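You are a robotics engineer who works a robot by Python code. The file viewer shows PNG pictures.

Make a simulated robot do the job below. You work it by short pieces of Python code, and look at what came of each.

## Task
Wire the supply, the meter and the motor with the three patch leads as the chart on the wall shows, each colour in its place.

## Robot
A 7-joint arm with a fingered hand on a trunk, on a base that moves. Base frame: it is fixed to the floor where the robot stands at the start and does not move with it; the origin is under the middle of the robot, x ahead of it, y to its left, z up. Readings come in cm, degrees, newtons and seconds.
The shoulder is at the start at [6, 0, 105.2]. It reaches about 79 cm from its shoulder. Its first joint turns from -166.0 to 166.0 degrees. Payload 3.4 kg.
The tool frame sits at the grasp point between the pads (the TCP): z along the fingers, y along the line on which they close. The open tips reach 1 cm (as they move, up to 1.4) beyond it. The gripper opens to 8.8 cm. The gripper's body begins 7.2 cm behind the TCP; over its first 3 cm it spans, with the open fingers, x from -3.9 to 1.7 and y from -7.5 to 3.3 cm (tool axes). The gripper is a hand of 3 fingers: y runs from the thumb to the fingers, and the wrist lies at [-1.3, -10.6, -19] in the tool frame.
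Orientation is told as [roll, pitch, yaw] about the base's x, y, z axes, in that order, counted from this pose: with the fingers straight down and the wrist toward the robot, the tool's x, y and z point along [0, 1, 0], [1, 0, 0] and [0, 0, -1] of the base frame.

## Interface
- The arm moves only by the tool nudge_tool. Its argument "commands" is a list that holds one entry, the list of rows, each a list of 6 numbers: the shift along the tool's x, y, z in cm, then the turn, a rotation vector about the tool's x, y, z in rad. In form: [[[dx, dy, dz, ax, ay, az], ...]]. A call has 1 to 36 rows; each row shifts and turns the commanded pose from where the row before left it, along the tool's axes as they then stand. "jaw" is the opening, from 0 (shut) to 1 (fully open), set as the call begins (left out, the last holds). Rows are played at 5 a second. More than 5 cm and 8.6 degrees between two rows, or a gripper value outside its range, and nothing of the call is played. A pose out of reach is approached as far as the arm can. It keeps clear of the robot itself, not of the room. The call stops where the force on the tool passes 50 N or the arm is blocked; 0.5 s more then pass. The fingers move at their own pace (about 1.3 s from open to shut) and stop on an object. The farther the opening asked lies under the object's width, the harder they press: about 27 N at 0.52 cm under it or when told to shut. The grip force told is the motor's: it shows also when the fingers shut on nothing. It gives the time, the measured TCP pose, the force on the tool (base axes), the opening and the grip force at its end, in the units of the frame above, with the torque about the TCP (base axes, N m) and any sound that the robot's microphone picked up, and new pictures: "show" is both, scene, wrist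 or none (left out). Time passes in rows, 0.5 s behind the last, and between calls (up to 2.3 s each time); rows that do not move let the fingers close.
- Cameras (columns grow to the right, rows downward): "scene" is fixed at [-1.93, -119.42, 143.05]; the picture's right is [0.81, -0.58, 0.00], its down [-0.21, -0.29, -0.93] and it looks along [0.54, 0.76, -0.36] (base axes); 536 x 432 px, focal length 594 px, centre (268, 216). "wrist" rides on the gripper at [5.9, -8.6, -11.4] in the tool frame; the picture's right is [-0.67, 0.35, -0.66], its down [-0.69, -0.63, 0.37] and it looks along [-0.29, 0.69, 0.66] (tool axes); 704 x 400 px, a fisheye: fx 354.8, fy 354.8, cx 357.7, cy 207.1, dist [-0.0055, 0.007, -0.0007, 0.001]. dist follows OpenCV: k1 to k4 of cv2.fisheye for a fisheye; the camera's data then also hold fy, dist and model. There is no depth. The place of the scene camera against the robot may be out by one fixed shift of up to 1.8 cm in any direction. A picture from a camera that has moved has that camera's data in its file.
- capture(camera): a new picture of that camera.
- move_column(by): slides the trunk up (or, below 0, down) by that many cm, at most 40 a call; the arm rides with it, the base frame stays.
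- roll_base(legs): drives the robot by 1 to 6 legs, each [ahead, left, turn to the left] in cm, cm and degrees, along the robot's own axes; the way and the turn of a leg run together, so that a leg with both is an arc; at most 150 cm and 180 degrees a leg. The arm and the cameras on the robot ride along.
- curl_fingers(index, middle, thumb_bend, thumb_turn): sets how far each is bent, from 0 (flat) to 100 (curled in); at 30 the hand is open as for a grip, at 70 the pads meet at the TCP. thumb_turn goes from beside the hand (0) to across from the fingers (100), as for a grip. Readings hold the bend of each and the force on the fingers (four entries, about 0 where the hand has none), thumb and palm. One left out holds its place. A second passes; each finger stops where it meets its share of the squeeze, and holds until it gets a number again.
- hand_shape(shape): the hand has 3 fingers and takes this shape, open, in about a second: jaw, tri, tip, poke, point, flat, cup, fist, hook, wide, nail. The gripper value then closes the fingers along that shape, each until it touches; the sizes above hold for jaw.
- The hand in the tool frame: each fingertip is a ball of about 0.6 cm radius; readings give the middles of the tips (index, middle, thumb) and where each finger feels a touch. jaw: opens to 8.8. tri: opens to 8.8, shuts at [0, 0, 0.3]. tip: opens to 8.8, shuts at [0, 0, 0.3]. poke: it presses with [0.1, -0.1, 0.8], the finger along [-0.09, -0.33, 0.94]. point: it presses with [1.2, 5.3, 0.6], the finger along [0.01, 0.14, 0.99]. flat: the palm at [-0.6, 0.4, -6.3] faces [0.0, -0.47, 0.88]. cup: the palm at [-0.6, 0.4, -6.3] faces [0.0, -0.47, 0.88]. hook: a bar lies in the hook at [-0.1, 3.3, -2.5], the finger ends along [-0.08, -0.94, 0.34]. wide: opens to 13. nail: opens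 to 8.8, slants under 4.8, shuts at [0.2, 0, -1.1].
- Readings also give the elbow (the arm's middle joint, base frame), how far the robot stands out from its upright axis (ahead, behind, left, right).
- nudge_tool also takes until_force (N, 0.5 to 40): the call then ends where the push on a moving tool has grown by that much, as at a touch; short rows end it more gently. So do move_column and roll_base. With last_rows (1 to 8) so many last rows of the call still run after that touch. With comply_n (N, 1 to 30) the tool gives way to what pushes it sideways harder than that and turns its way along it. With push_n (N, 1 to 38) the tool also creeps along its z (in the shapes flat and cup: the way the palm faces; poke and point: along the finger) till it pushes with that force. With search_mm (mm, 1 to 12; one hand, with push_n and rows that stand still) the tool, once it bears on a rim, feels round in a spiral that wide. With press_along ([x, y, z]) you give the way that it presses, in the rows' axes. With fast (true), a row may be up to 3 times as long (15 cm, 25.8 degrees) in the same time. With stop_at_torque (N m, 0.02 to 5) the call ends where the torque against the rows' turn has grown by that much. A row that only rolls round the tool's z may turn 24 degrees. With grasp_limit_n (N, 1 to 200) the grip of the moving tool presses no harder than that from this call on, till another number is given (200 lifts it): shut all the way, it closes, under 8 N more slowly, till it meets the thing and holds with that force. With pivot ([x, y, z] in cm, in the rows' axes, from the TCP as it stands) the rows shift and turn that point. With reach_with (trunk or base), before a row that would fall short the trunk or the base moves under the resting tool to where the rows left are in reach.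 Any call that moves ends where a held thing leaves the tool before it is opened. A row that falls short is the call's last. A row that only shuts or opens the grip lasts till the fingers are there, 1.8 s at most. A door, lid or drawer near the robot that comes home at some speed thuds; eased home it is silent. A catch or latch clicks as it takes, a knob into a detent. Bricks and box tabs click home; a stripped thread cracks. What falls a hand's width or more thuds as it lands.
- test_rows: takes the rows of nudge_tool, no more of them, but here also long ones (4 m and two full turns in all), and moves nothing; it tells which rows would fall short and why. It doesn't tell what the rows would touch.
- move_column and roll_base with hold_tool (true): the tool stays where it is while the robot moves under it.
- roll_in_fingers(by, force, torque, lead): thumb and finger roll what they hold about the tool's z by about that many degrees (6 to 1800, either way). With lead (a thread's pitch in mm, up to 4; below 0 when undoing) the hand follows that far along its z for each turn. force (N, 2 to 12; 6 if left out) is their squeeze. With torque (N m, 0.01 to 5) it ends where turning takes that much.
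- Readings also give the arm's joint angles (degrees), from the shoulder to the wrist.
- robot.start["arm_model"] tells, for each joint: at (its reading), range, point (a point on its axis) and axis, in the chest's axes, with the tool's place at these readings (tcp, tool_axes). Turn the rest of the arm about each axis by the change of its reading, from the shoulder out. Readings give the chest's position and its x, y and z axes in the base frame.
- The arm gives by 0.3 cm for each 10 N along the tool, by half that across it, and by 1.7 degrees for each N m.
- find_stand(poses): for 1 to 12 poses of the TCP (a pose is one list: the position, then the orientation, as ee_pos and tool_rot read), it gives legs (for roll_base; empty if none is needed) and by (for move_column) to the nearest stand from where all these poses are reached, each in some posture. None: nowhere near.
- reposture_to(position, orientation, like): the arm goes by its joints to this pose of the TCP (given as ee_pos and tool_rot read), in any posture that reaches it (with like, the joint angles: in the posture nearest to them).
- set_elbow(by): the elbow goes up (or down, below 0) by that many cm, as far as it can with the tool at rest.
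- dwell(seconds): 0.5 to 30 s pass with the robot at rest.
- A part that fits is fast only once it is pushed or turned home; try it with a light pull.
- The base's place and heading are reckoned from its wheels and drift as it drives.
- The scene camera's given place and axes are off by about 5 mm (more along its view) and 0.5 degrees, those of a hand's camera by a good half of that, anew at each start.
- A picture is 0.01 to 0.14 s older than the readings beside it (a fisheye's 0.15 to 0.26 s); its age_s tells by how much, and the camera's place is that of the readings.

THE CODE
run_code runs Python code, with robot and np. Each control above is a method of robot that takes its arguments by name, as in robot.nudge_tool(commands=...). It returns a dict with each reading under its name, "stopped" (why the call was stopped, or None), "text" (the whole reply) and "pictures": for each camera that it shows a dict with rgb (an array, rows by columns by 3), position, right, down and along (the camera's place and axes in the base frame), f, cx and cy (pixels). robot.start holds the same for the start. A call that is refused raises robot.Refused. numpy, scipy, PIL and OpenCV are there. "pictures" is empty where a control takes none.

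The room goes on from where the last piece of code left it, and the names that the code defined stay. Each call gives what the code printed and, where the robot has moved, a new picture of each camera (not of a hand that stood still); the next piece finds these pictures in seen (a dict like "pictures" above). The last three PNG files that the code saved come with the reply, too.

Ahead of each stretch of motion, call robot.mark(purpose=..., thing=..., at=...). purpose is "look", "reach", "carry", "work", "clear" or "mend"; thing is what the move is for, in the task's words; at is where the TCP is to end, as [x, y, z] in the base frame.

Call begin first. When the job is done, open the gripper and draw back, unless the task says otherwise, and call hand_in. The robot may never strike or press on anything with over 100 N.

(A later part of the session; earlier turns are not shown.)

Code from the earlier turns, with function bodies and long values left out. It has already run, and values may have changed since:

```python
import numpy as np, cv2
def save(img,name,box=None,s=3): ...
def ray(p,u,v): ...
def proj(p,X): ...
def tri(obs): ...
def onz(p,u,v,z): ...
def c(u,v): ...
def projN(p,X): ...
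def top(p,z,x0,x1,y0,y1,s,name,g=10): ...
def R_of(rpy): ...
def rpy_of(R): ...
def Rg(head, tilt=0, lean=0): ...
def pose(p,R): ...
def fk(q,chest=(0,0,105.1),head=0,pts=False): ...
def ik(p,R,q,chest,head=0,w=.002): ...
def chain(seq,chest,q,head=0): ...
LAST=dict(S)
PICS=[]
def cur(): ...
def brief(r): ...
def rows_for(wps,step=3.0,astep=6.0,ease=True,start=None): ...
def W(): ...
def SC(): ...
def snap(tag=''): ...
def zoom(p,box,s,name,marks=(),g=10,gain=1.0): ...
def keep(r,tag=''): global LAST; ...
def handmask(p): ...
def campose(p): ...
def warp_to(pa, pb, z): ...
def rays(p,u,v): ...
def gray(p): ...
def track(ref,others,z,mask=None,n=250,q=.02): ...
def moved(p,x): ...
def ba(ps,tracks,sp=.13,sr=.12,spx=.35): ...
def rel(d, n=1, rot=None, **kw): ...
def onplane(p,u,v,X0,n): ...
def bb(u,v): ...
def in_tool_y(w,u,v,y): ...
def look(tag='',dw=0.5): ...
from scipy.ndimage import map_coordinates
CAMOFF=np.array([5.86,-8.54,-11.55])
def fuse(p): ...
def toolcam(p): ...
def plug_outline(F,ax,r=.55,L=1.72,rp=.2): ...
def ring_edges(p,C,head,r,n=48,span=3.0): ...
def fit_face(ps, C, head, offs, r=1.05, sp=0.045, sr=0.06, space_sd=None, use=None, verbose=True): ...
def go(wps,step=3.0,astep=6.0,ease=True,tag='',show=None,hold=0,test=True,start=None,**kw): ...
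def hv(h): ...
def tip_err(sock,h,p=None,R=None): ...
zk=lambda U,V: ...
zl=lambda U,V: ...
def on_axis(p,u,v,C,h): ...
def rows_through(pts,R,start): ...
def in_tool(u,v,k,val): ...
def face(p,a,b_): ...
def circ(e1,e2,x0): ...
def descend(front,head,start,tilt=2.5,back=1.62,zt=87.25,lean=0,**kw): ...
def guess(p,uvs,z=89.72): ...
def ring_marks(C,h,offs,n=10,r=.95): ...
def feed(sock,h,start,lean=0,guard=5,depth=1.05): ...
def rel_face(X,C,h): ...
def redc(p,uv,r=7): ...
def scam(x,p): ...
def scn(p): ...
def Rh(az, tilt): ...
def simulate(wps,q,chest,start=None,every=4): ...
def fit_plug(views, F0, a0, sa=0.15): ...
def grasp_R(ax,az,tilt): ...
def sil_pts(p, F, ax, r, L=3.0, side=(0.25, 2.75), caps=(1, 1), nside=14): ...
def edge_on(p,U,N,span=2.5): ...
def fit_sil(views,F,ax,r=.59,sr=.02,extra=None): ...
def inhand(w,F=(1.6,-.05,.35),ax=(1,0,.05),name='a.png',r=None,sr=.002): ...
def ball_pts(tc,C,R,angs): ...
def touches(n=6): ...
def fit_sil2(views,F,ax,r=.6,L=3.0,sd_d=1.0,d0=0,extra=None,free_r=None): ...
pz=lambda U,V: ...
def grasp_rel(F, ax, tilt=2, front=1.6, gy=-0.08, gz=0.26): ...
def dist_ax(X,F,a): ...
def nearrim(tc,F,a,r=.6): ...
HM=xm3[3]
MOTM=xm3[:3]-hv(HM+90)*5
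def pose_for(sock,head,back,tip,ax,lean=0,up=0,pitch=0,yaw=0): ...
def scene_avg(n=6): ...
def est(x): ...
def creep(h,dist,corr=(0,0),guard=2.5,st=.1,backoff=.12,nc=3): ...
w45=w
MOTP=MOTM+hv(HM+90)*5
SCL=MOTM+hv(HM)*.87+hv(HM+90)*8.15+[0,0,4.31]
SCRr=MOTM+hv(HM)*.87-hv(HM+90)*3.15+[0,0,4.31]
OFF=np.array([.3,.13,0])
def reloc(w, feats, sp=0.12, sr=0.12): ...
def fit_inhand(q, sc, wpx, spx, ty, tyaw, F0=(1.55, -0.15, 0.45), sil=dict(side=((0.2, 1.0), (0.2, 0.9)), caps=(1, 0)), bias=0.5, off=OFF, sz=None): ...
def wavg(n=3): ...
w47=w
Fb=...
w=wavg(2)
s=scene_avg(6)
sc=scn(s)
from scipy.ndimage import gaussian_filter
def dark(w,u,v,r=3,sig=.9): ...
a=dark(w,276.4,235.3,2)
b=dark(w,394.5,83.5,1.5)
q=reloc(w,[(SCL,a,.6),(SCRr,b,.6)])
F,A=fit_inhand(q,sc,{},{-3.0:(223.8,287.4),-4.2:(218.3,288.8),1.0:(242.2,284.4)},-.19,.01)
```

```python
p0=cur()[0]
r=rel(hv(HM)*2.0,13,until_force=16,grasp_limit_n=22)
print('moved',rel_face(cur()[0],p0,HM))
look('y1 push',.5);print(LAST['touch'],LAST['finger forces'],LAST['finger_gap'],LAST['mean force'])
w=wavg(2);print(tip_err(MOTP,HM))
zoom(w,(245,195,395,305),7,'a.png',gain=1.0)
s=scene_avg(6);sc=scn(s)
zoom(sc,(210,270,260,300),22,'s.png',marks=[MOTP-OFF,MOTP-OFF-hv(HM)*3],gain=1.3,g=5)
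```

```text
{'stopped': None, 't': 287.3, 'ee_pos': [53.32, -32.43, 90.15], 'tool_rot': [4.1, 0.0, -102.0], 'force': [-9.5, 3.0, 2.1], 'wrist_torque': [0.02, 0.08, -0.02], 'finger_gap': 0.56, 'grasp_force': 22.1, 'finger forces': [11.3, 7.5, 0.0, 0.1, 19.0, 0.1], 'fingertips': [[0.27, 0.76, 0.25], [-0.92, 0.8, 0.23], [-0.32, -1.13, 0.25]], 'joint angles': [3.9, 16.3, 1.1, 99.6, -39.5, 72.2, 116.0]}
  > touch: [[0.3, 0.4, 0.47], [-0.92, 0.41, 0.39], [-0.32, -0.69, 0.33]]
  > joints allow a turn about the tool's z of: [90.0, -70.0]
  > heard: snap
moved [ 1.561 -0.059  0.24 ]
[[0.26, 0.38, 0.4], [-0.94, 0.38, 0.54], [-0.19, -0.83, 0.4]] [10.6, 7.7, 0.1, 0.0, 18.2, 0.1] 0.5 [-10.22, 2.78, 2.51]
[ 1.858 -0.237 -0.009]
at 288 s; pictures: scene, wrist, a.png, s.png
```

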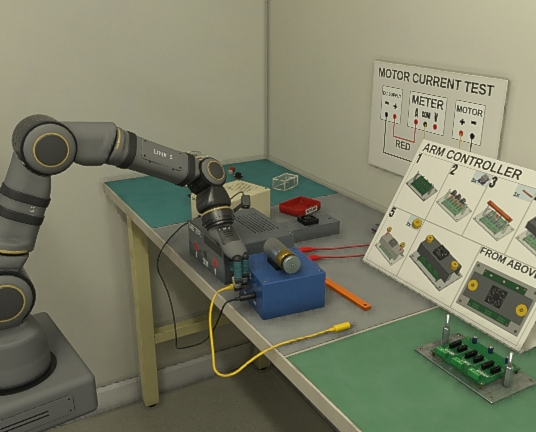

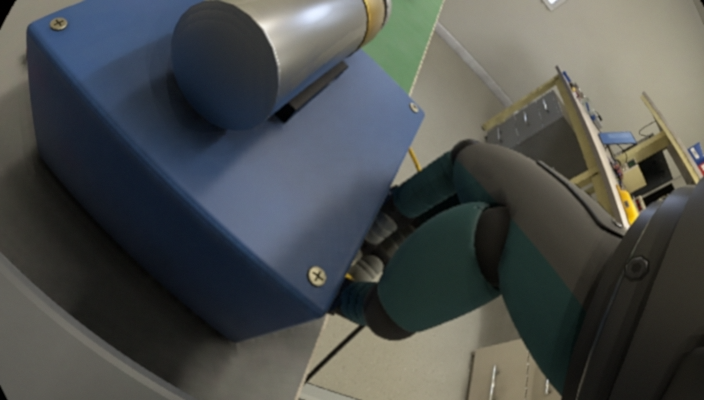

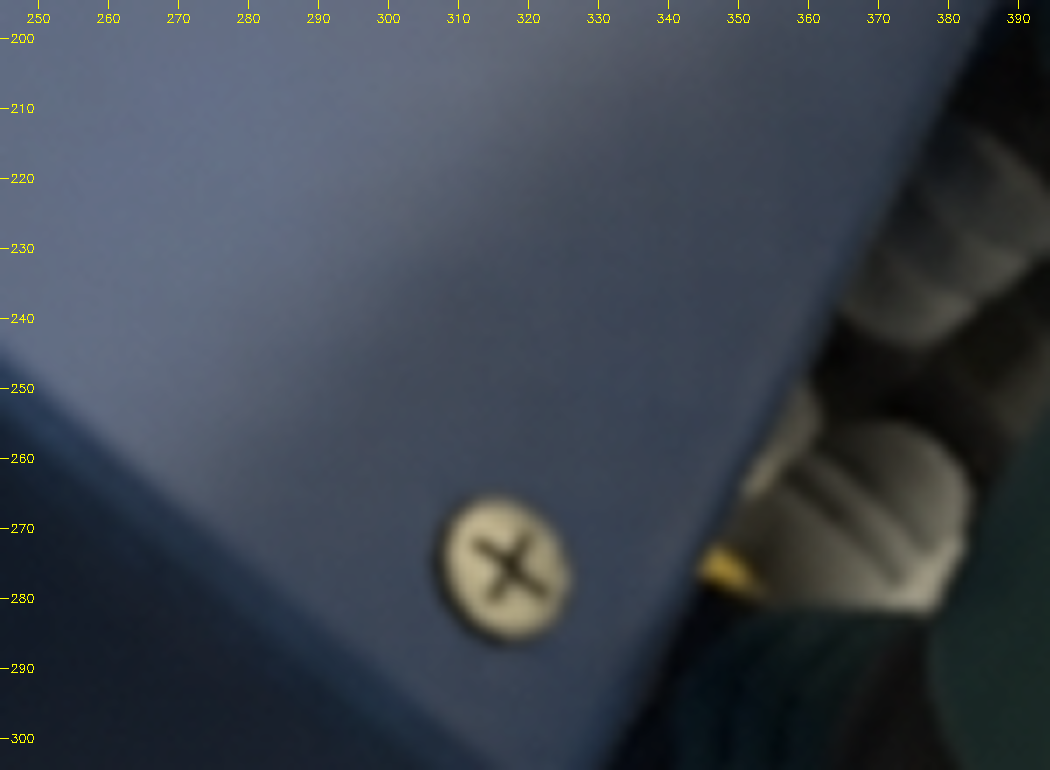

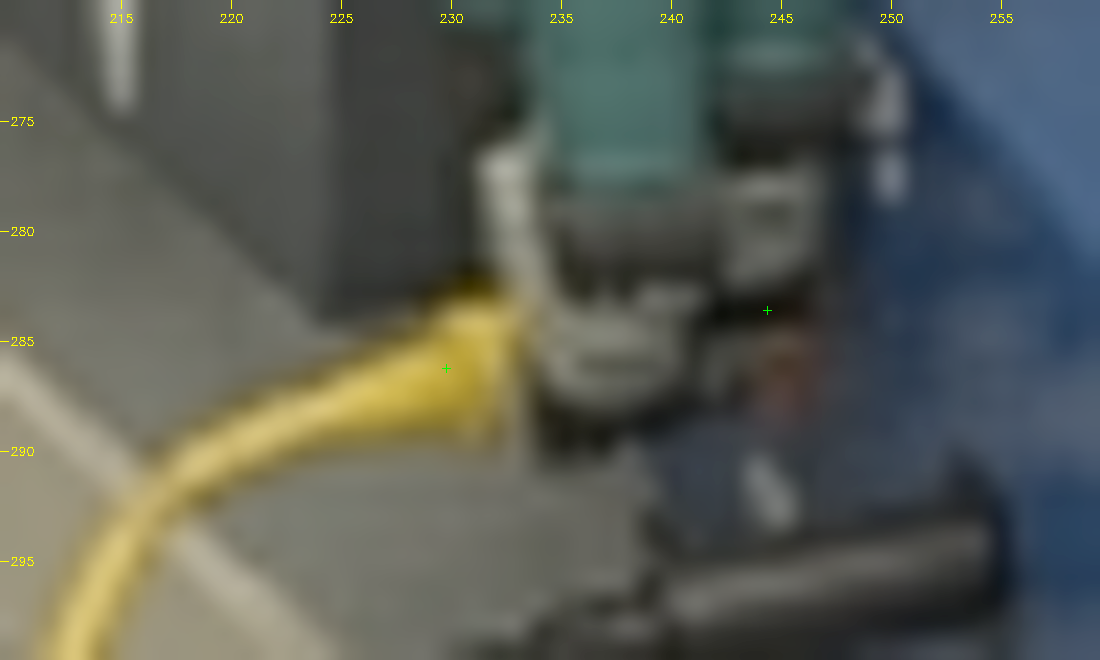

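```python
r=rel(-hv(HM)*.72,4,hold=2)
s=scene_avg(8);sc=scn(s)
zoom(sc,(210,270,260,300),22,'s.png',marks=[MOTP-OFF,MOTP-OFF-hv(HM)*3],gain=1.3,g=5)
zoom(sc,(315,310,370,345),20,'b.png',gain=1.0,g=5)
zoom(sc,(230,225,380,345),8,'c.png',gain=1.2,g=10)
```

```text
{'stopped': None, 't': 289.1, 'ee_pos': [53.15, -32.31, 90.06], 'tool_rot': [4.3, 0.2, -101.9], 'force': [0.6, -0.8, 3.0], 'wrist_torque': [-0.01, 0.02, 0.01], 'finger_gap': 0.45, 'grasp_force': 22.1, 'finger forces': [11.5, 7.7, 0.1, 0.0, 17.8, 0.1], 'fingertips': [[0.27, 0.76, 0.25], [-1.0, 0.68, 0.43], [-0.05, -1.04, 0.21]], 'joint angles': [3.7, 15.3, 1.2, 100.9, -39.7, 71.7, 116.5]}
  > mean force: [0.99, -0.75, 2.41]
  > touch: [[0.26, 0.32, 0.34], [-1.02, 0.34, 0.53], [-0.07, -0.8, 0.35]]
  > joints allow a turn about the tool's z of: [90.0, -70.0]
at 289 s; pictures: scene, wrist, s.png, b.png, c.png
```

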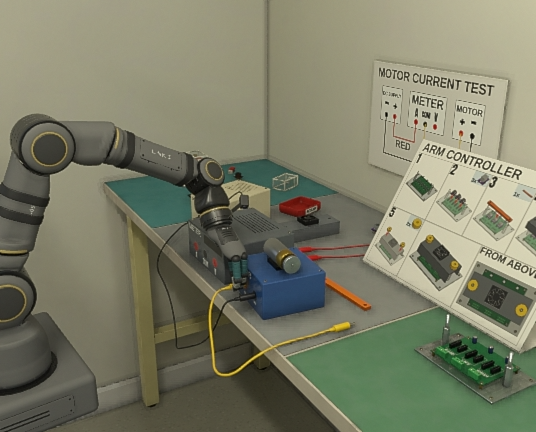

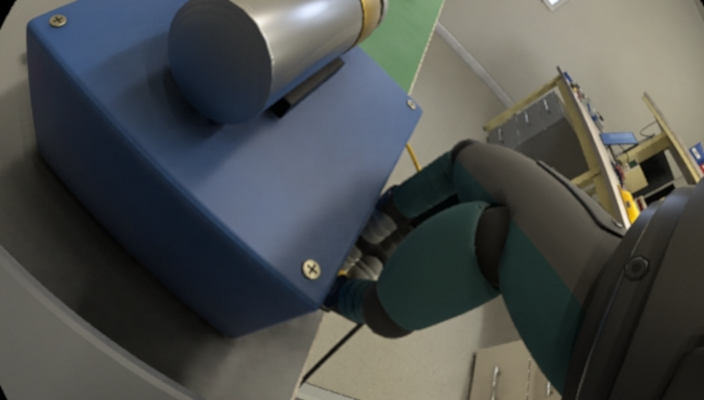

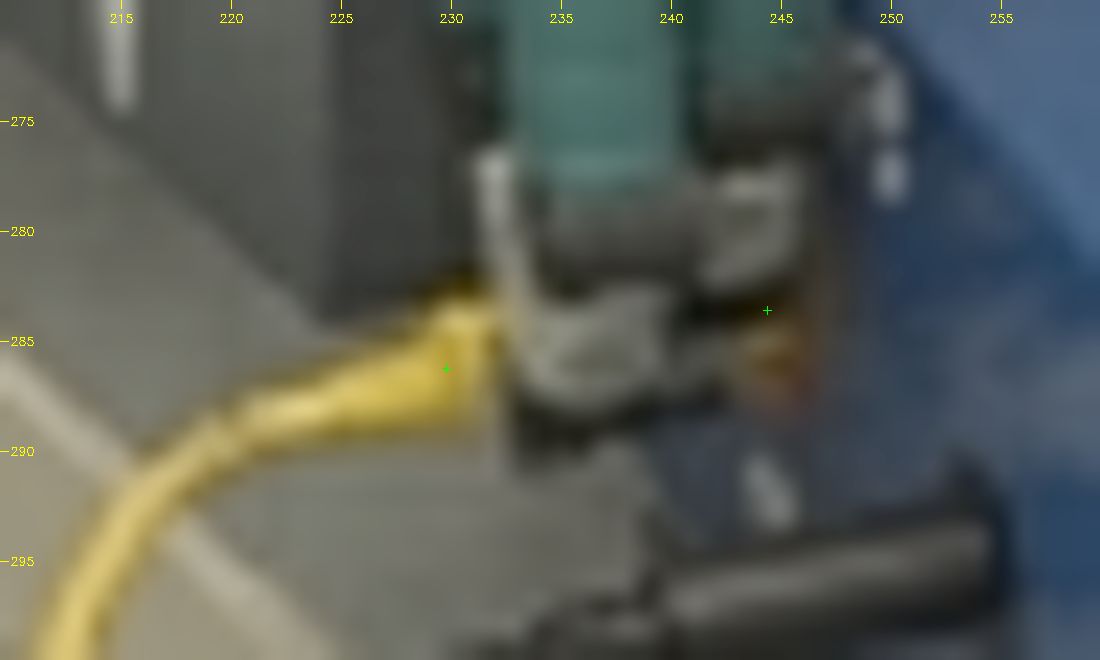

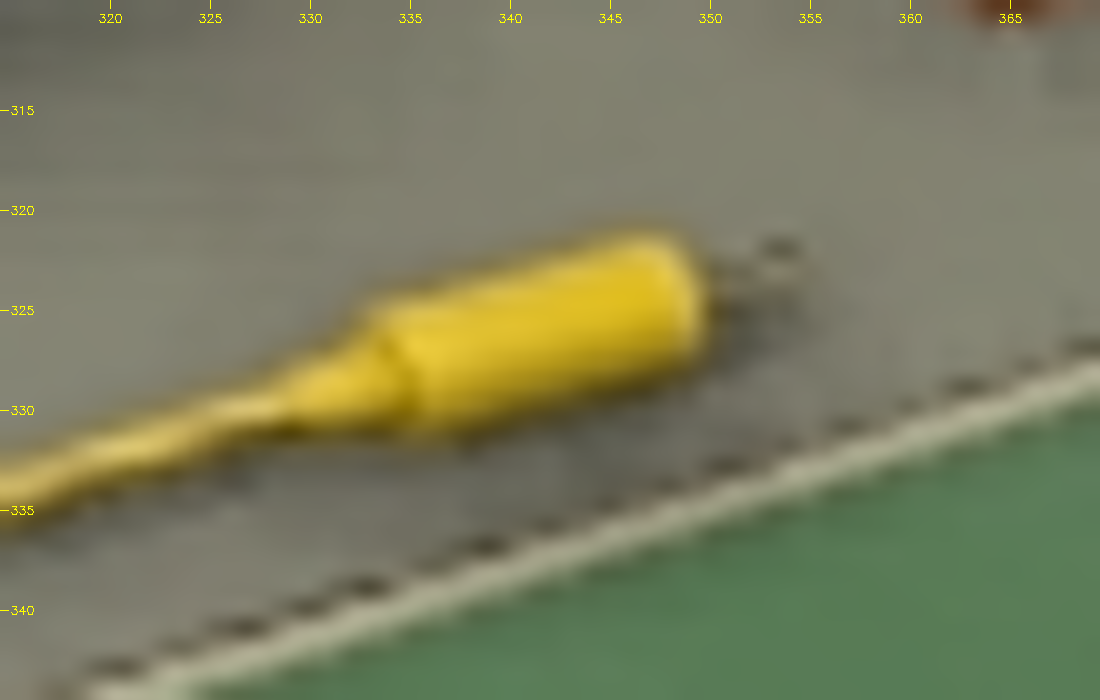

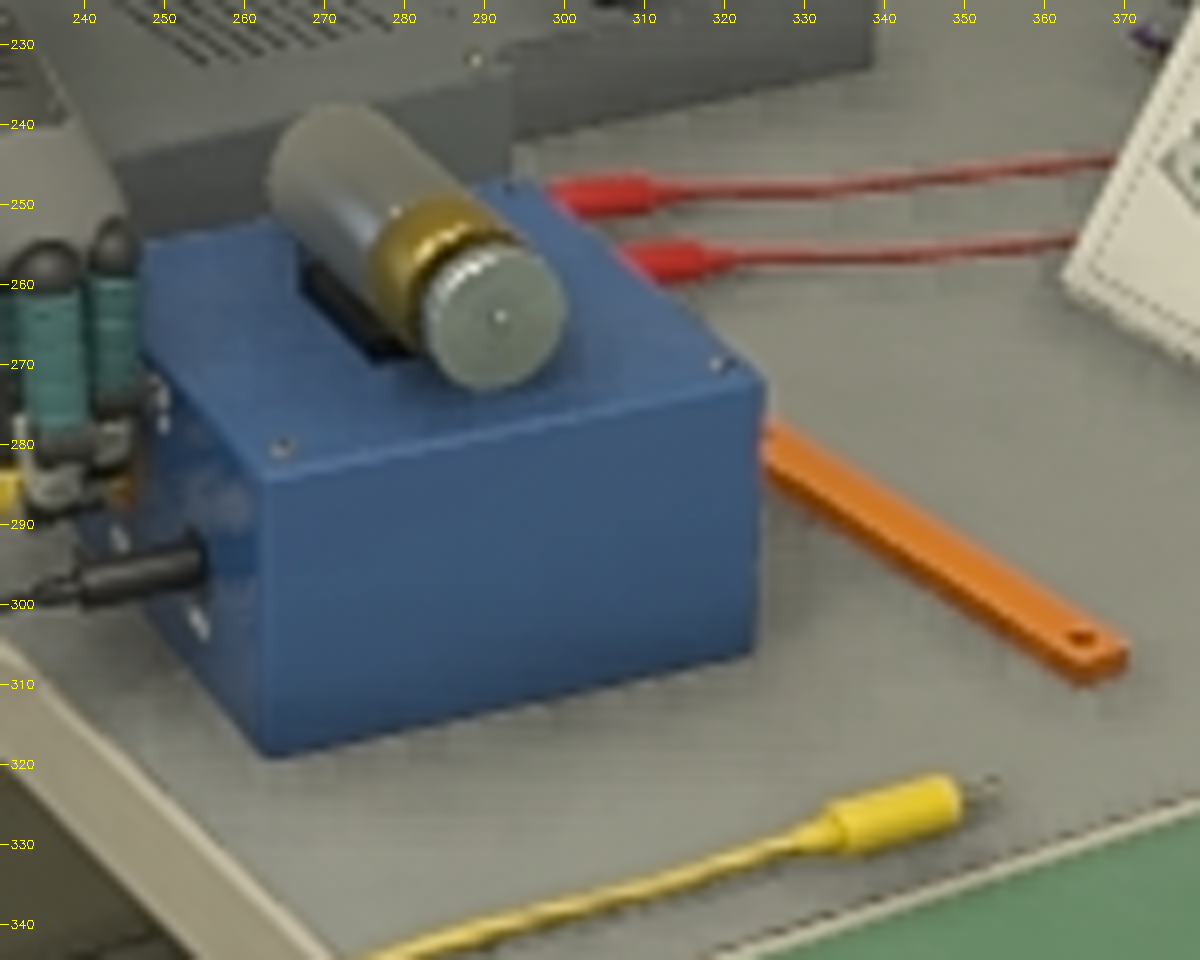

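```python
r=rel(-hv(HM)*.2,1,hold=2)
F2,A2,b=fit_sil2([(sc,dict(caps=(1,0)))],onz(sc,348,324.6,86.82),hv(-5),d0=.3,sd_d=.3,extra=lambda F,A:np.r_[(F[2]-86.82)/.005,A[2]/.003])
F2=F2+OFF;H2=np.degrees(np.arctan2(A2[1],A2[0]));print(F2,H2,rel_face(F2,MOTM,HM))
for n,px,z in [('FR top',(262.5,284),94.0),('RR top',(325,272),94.0),('RR bot',(323.5,306.3),86.2),('FR bot',(263,319),86.2),('bar end',(370,305.5),86.7),('bar end2',(364,309),86.7)]:
    X=onz(sc,*px,z)+OFF;print(n,X,rel_face(X,MOTM,HM))
# flywheel hub from scene + wrist picture
zoom(w45,(40,0,300,120),4,'a.png',g=20)
```

```text
{'stopped': None, 't': 289.8, 'ee_pos': [53.0, -32.15, 90.06], 'tool_rot': [4.4, 0.1, -101.7], 'force': [5.2, -2.1, 1.2], 'wrist_torque': [-0.03, -0.01, 0.08], 'finger_gap': 0.45, 'grasp_force': 21.8, 'finger forces': [11.6, 7.4, 0.0, 0.0, 17.9, 0.1], 'fingertips': [[0.27, 0.76, 0.25], [-1.0, 0.68, 0.43], [-0.05, -1.04, 0.21]], 'joint angles': [3.7, 15.0, 1.2, 101.3, -39.7, 71.5, 116.6]}
  > mean force: [4.42, -1.67, 2.19]
  > touch: [[0.42, 0.38, 0.42], [-0.98, 0.32, 0.52], [0.0, -0.81, 0.4]]
  > joints allow a turn about the tool's z of: [90.0, -70.0]
front [ 64.119 -51.659  86.82 ] axis [ 0.987 -0.159 -0.   ] bias -0.45 r 0.600 sd [0.031 0.029 0.005 0.005 0.019 0.048 0.001] rms 0.18
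[ 64.419 -51.529  86.82 ] -9.138718821135834 [ 13.612 -11.609  -2.922]
FR top [ 52.73 -41.28  94.  ] [-0.042 -4.177  4.258]
RR top [ 65.16 -43.9   94.  ] [12.66  -4.004  4.258]
RR bot [ 65.87 -43.17  86.2 ] [13.192 -3.136 -3.542]
FR bot [ 53.52 -40.42  86.2 ] [ 0.54  -3.165 -3.542]
bar end [ 72.82 -48.7   86.7 ] [21.187 -7.004 -3.042]
bar end2 [ 70.91 -49.02  86.7 ] [19.394 -7.736 -3.042]
at 290 s; pictures: scene, wrist, a.png
```

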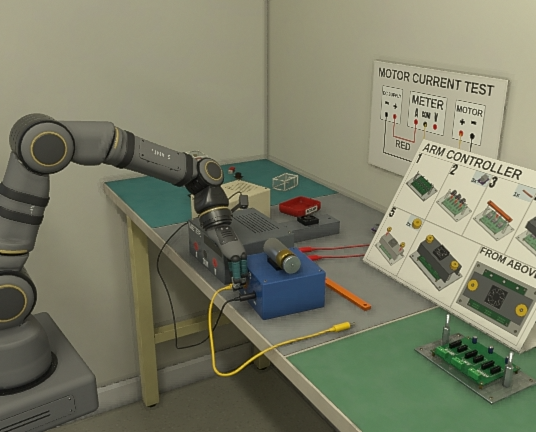

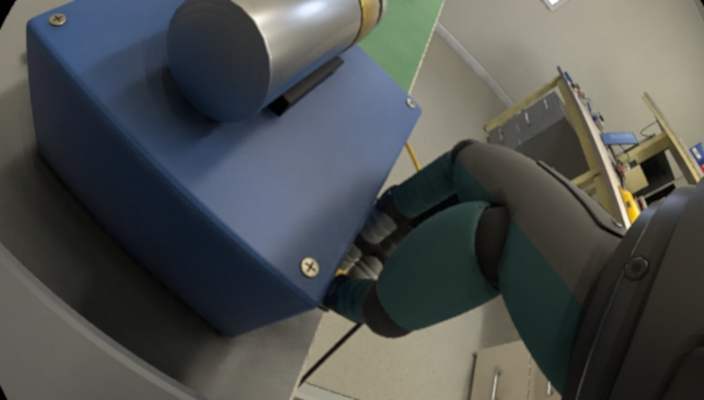

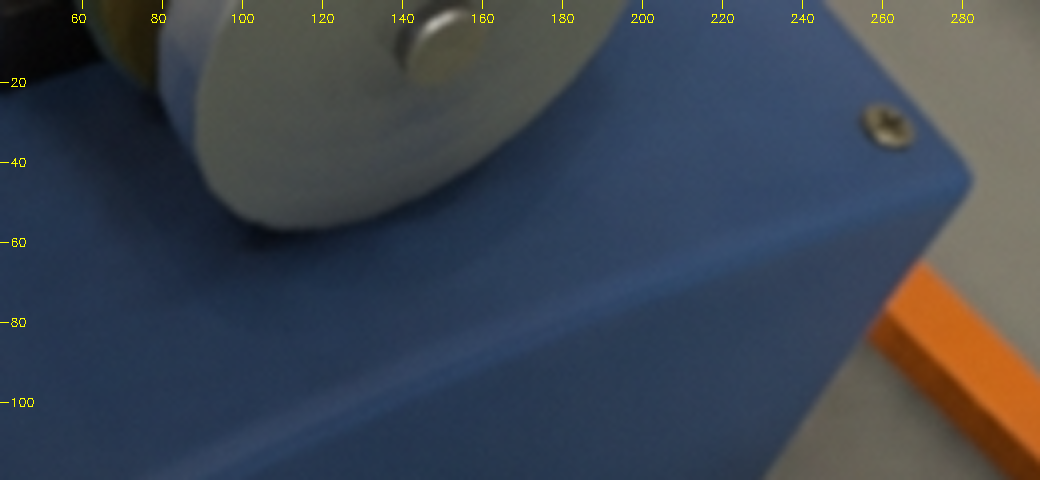

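```python
sco=dict(sc);sco['position']=sc['position']+OFF
hub,e=tri([(sco,292,264),(fuse(w45),150,11)]);print(hub,e,rel_face(hub,MOTM,HM))
print(robot.start['arm_model'][-1] if isinstance(robot.start['arm_model'],list) else robot.start['arm_model'])
sp=[p for p in PICS if p['cam']=='scene'];print(len(sp),[ (i,p['tag'],p['tp'].round(0)) for i,p in enumerate(sp)][-8:])
```

```text
[ 59.01 -41.59  96.32] [0.08, 0.08] [ 6.152 -3.101  6.578]
{'at': [-41.26, -4.89, -3.73, 88.59, -23.73, 67.24, 41.02], 'range': [[-164.0, 164.0], [-84.0, 118.0], [-147.0, 147.0], [2.0, 147.0], [-164.0, 164.0], [-115.0, 115.0], [-172.0, 172.0]], 'point': [[6.05, -0.07, -15.32], [6.06, -0.08, 0.03], [5.56, -0.53, 7.82], [7.11, 0.51, 26.27], [14.67, 6.28, 30.76], [31.32, 19.06, 33.08], [35.53, 19.07, 27.48]], 'axis': [[-0.0005, 0.0008, -1.0], [-0.6594, 0.7518, 0.0009], [-0.0635, -0.057, 0.9964], [-0.6093, 0.7929, 0.0065], [0.7886, 0.6051, 0.1096], [-0.5244, 0.7548, -0.394], [0.6013, 0.0007, -0.799]], 'slides': [False, False, False, False, False, False, False], 'tcp': [41.9, 20.35, 14.09], 'tool_axes': [[0.0, 1.0, 0.0008], [1.0, 0.0, -0.0007], [-0.0007, 0.0008, -1.0]]}
16 [(8, 'c1', array([56., 13., 95.])), (9, '', array([ 45., -17.,  95.])), (10, '', array([ 50., -36.,  90.])), (11, '', array([ 50., -37.,  90.])), (12, '', array([ 34., -48.,  90.])), (13, '', array([ 32., -15.,  92.])), (14, '', array([ 43., -35.,  92.])), (15, '', array([ 43., -35.,  92.]))]
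at 290 s; pictures: none, as the robot has not moved
```

```python
s=scene_avg(6);sc=scn(s);sco=dict(sc);sco['position']=sc['position']+OFF
p,R=cur();a7=np.array([0,.6013,.799]);W0=np.array([-1.3,-10.6,-19.]);e1=np.array([1.,0,0]);e2=np.cross(a7,e1)
def circ(sv,r,n=24): return [W0+a7*sv+r*(e1*np.cos(t)+e2*np.sin(t)) for t in np.linspace(0,6.283,n,endpoint=False)]
M=[p+R@c for sv in (7,11) for c in circ(sv,3.5)]
zoom(sco,(175,150,275,270),9,'a.png',marks=M+[p+R@CAMOFF,p+R@W0],gain=1.6)
zoom(sco,(175,150,275,270),9,'b.png',gain=1.6)
# the earlier side view (hand over the first yellow plug)
p_,R_=np.array([61.14,-51.85,87.24]),Rg(86.3,2)
for px in [(755/2.5,718/2.5),(800/2.5,738/2.5),(838/2.5,725/2.5),(845/2.5,680/2.5),(735/2.5,685/2.5)]:
    o,d=ray(sco,*px);o=R_.T@(o-p_);d=R_.T@d;n=np.cross(d,a7);n/=np.linalg.norm(n);print(px,'dist to axis',abs((o-W0)@n).round(2),'s',np.linalg.lstsq(np.stack([d,-a7],1),W0-o,rcond=None)[0][1].round(1))
```

```text
(302.0, 287.2) dist to axis 3.2 s 7.8
(320.0, 295.2) dist to axis 1.71 s 11.8
(335.2, 290.0) dist to axis 0.83 s 13.1
(338.0, 272.0) dist to axis 2.97 s 10.0
(294.0, 274.0) dist to axis 2.88 s 4.4
at 290 s; pictures: a.png, b.png
```

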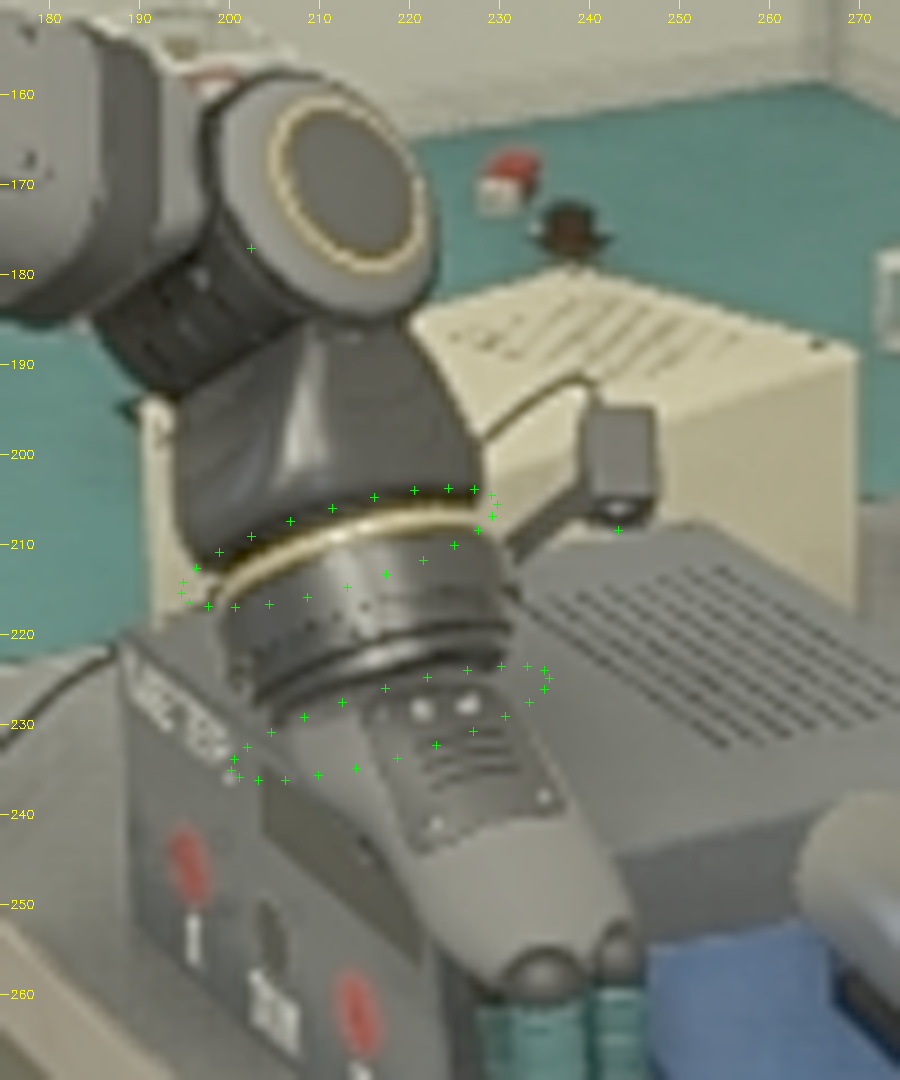

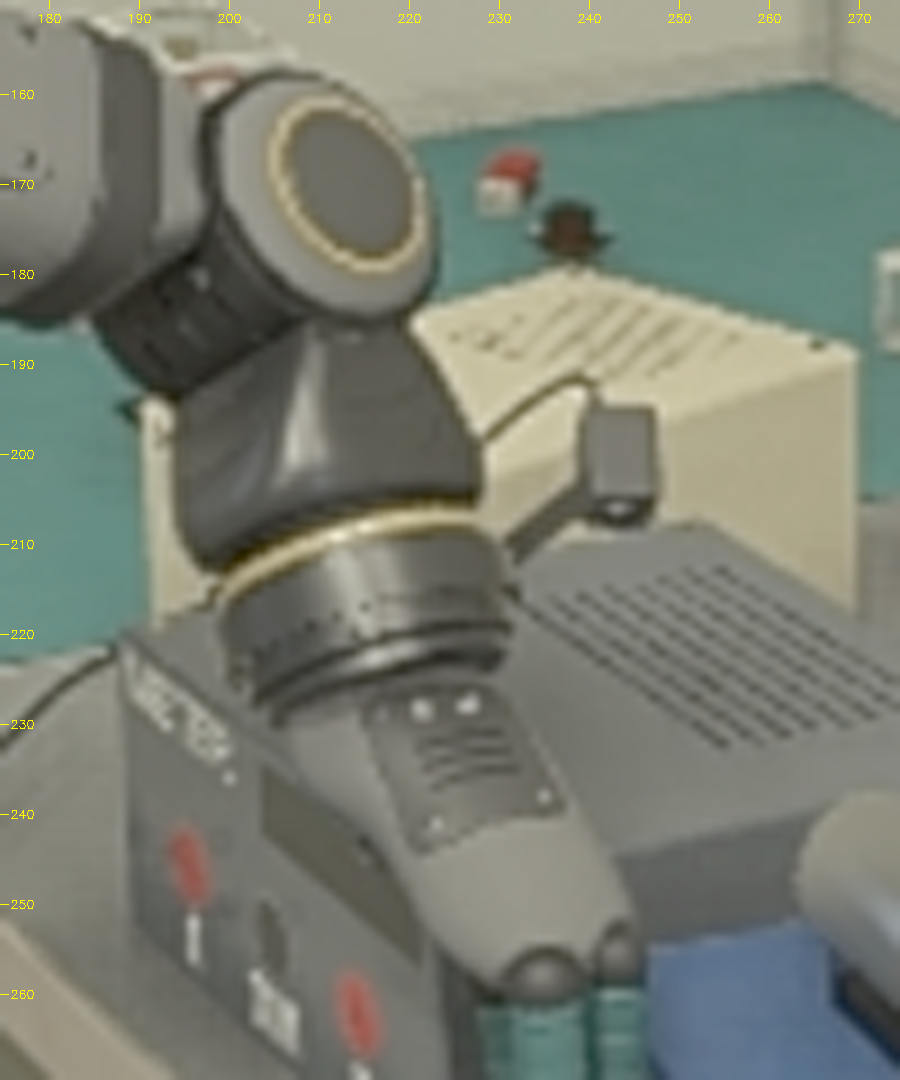

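```python
p,R=cur();R2=Rg(H2,2);g2=F2-hv(H2)*1.62+R2[:,1]*.15
pre=np.r_[g2[:2],92.0]
wps=[(p+[-.15,0,2.0],R),(p+[-1.5,-.6,5.0],R),([51.5,-39,97.3],Rg(-11,3)),([55.5,-47.5,97.3],R2),(pre+[-1.2,0,2.6],R2),(pre,R2)]
rows=[[0.]*6]+rows_for(wps,2.2,5);t=robot.test_rows(commands=[rows]);print(len(rows),t['text'])
assert 'every row is in reach' in t['text']
robot.mark(purpose='reach',thing='yellow lead, second plug',at=[float(g2[0]),float(g2[1]),87.25])
r=keep(robot.nudge_tool(commands=[rows],jaw=.33));brief(r)
look('y2 above',.7);w=wavg(2);w48=w
zoom(w,(230,170,430,340),5,'w.png',marks=[F2,F2-hv(H2)*3,F2+hv(H2)*1.7])
s=scene_avg(6);sc=scn(s);zoom(sc,(200,215,400,385),5,'s.png',gain=1.2,g=20)
```

```text
18 every row is in reach
fingertips at the last pose, as now bent (base frame): [[62.9, -52.2, 91.6], [61.6, -52.0, 91.5], [62.9, -50.4, 91.7]]
{'stopped': None, 't': 295.8, 'ee_pos': [62.68, -51.48, 91.87], 'tool_rot': [1.8, -0.2, -99.2], 'force': [0.5, -0.7, 0.1], 'wrist_torque': [-0.03, 0.03, 0.02], 'finger_gap': 3.04, 'grasp_force': 0.1, 'finger forces': [0.0, 0.0, 0.0, 0.0, 0.0, 0.0], 'fingertips': [[0.43, 2.02, 0.24], [-0.9, 2.08, 0.32], [0.07, -2.12, 0.2]], 'joint angles': [20.6, 51.1, -6.6, 42.2, -31.1, 76.7, 80.4]}
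  > joints allow a turn about the tool's z of: [0.0, -120.0]
at 296 s; pictures: scene, wrist, w.png, s.png
```

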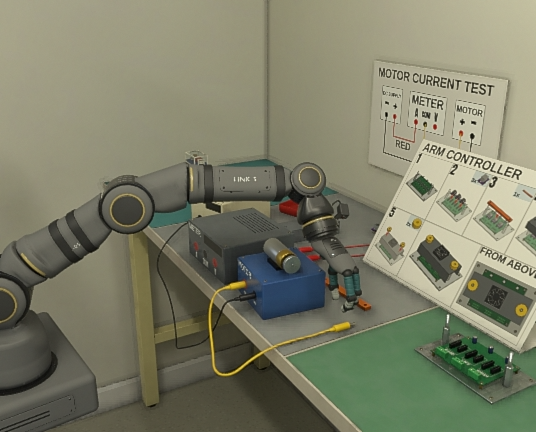

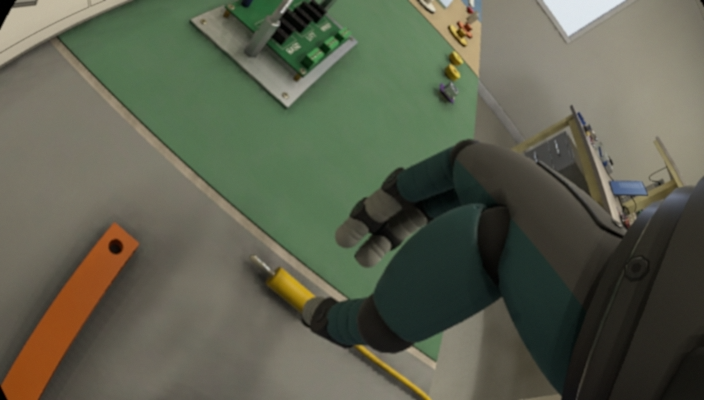

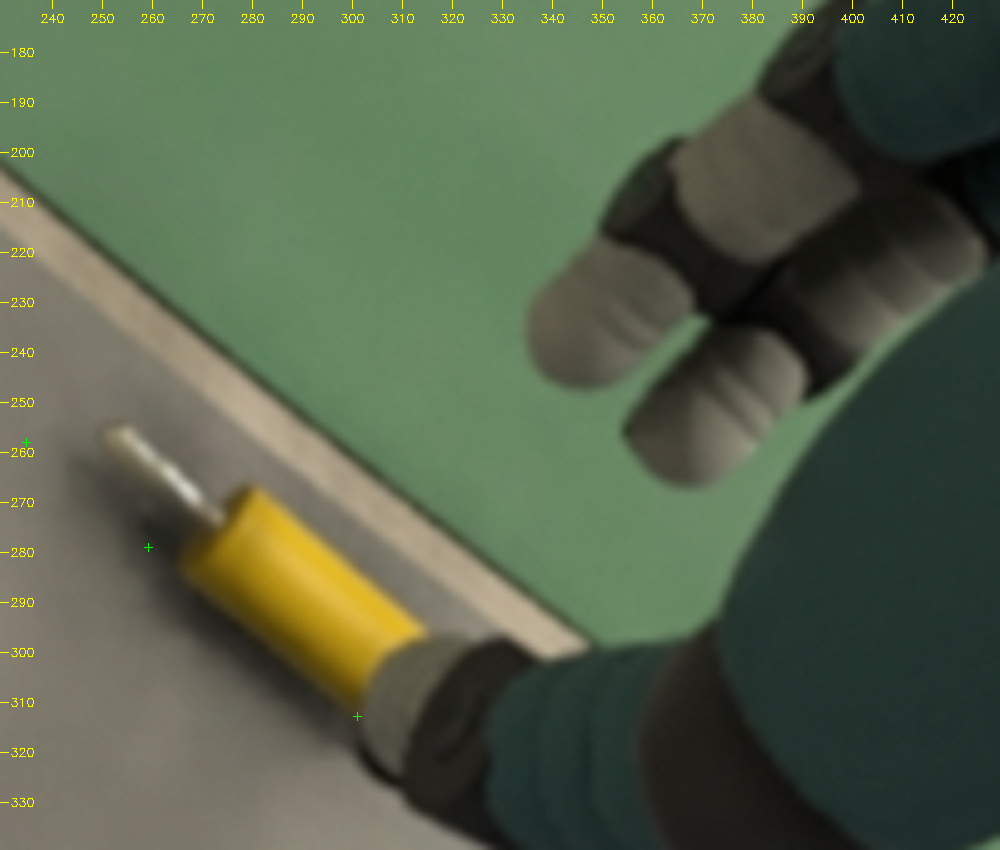

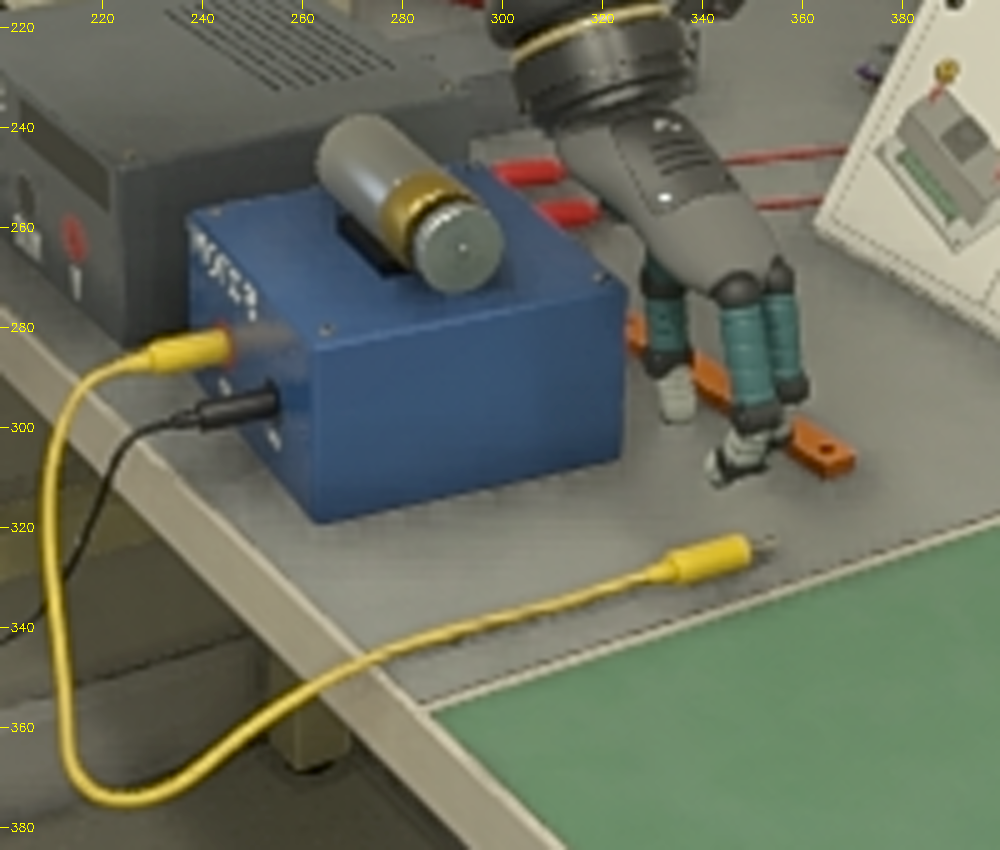

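```python
F0=onz(w,273,275,86.82);T0=onz(w,251,255.3,86.82);print(F0,T0,np.linalg.norm(T0-F0),np.degrees(np.arctan2(*(T0-F0)[1::-1])))
kw=dict(side=((.2,2.2),(.2,2.2)),caps=(1,0))
Fw,Aw,b=fit_sil2([(w,kw)],F0,hv(H2),d0=.6,sd_d=.3,extra=lambda F,A:np.r_[(F[2]-86.82)/.005,A[2]/.003])
Hw=np.degrees(np.arctan2(Aw[1],Aw[0]));print(Hw,rel_face(Fw,F2,H2))
sco=dict(sc);sco['position']=sc['position']+OFF
print(tri([(sco,347.9,324.6),(w,*proj(w,Fw))]))
U,N=sil_pts(w,Fw,Aw,.6,**kw);zoom(w,(240,245,330,320),10,'w.png',marks=[tuple(u) for u in U]+[Fw+Aw*1.7,Fw])
print(w['tp'],cur()[0])
```

```text
[ 63.79 -52.17  86.82] [ 65.37 -52.46  86.82] 1.6063934760823753 -10.400552024821007
front [ 63.575 -52.116  86.82 ] axis [ 0.986 -0.164 -0.   ] bias 0.48 r 0.600 sd [0.013 0.007 0.005 0.003 0.005 0.045 0.   ] rms 0.40
-9.431575299862802 [-0.74  -0.714 -0.   ]
(array([ 63.79, -52.01,  87.2 ]), [0.11, 0.11])
[ 62.626 -51.509  91.828] [ 62.68 -51.48  91.87]
at 296 s; pictures: w.png
```

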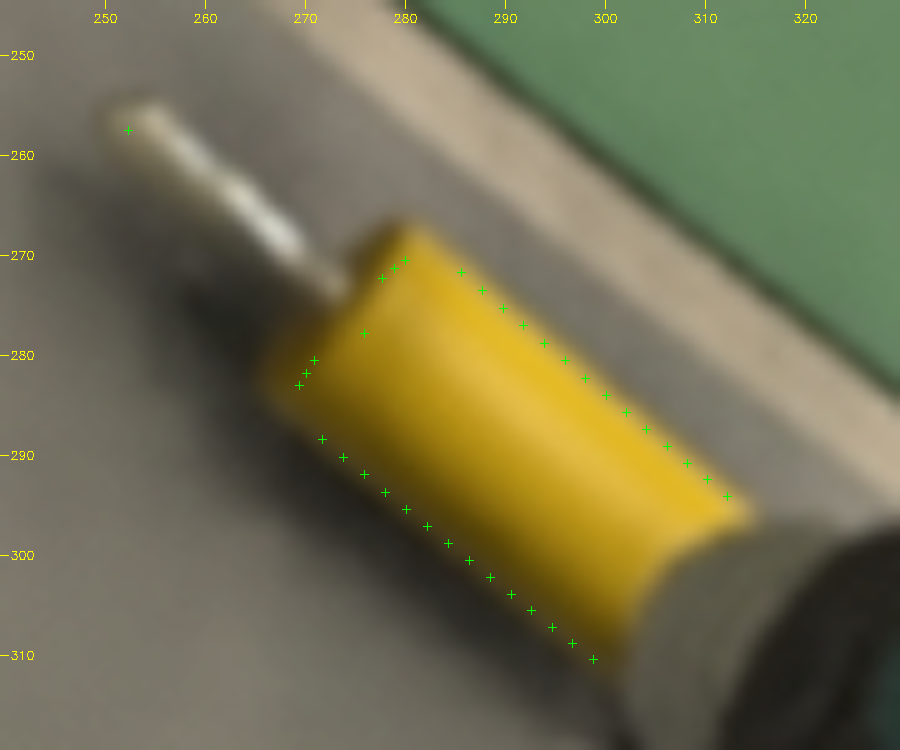

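```python
q45=fuse(w45);Fp=onz(q45,320,208.7,86.82);Tp=onz(q45,299.5,188,86.82);ap=(Tp-Fp)/np.linalg.norm(Tp-Fp);print(Fp,Tp,proj(sco,Fp-ap*1.5),'seen (355.6,321.4)')
print(proj(sco,np.array([61.12,-51.91,87.22])+Rg(86.3,2)@[-1.45,-.18,.42]),'seen (340,332.5)')
p,R=cur();print([proj(sco,p+R@t) for t in LAST['fingertips']])
zoom(sco,(320,280,370,335),18,'s.png',marks=[p+R@t for t in LAST['fingertips']]+[Fw+Aw*.17,Fw-Aw*2.83],g=5)
```

```text
[ 66.04 -50.8   86.82] [ 66.23 -49.12  86.82] [356.76  323.643] seen (355.6,321.4)
[339.949 335.043] seen (340,332.5)
[array([350.609, 307.657]), array([344.34 , 310.072]), array([335.88 , 297.708])]
at 296 s; pictures: s.png
```

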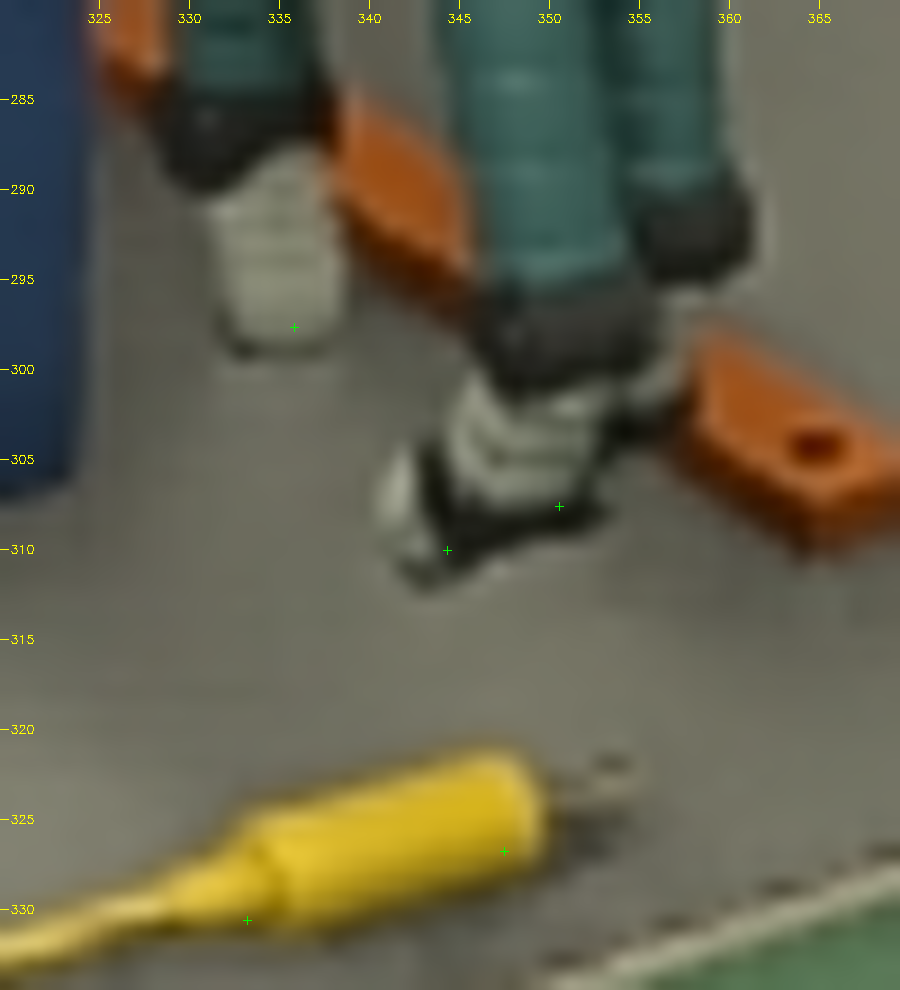

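```python
F2=Fw+Aw*.17;H2=Hw
r=descend(F2,H2,(w['tp'],w['tR']),tilt=2.0,back=1.62)
look('y2 down',.5);w=wavg(2);w49=w;print(LAST['touch'],LAST['finger forces'],LAST['mean force'],LAST['ee_pos'],w['tp'])
zoom(w,(250,190,400,320),7,'w.png',marks=[F2,F2-hv(H2)*3,F2+hv(H2)*1.7])
print(w['tR'].T@(F2-w['tp']))
s=scene_avg(4);sc=scn(s);zoom(sc,(260,195,390,345),7,'s.png',gain=1.3,g=20)
```

```text
{'stopped': "stopped in row 14: the force on the tool changed by as much as was asked; the commanded pose now lies on the row's line, as far along as the tool got", 't': 300.2, 'ee_pos': [62.04, -51.9, 87.33], 'tool_rot': [2.0, -0.3, -99.1], 'force': [0.5, -0.2, 3.0], 'wrist_torque': [-0.03, -0.01, 0.0], 'finger_gap': 2.8, 'grasp_force': 0.1, 'finger forces': [0.0, 1.5, 0.0, 0.0, 1.0, 0.0], 'fingertips': [[0.43, 2.02, 0.24], [-0.86, 1.99, 0.28], [-0.06, -2.05, 0.39]], 'joint angles': [20.3, 50.4, -7.8, 52.1, -31.7, 68.4, 84.9]}
  > touch: [-, [-1.3, 1.89, 1.1], [0.37, -2.32, 0.97]]
  > joints allow a turn about the tool's z of: [10.0, -130.0]
  > stopped in row 14: the force on the tool changed by as much as was asked; the commanded pose now lies on the row's line, as far along as the tool got
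[None, [-1.34, 1.93, 0.95], [0.27, -2.38, 1.1]] [0.0, 1.4, 0.1, 0.1, 1.2, 0.1] [0.43, -0.85, 2.45] [62.04, -51.91, 87.35] [ 62.011 -52.038  87.241]
[ 1.71  -0.171  0.482]
at 301 s; pictures: scene, wrist, w.png, s.png
```

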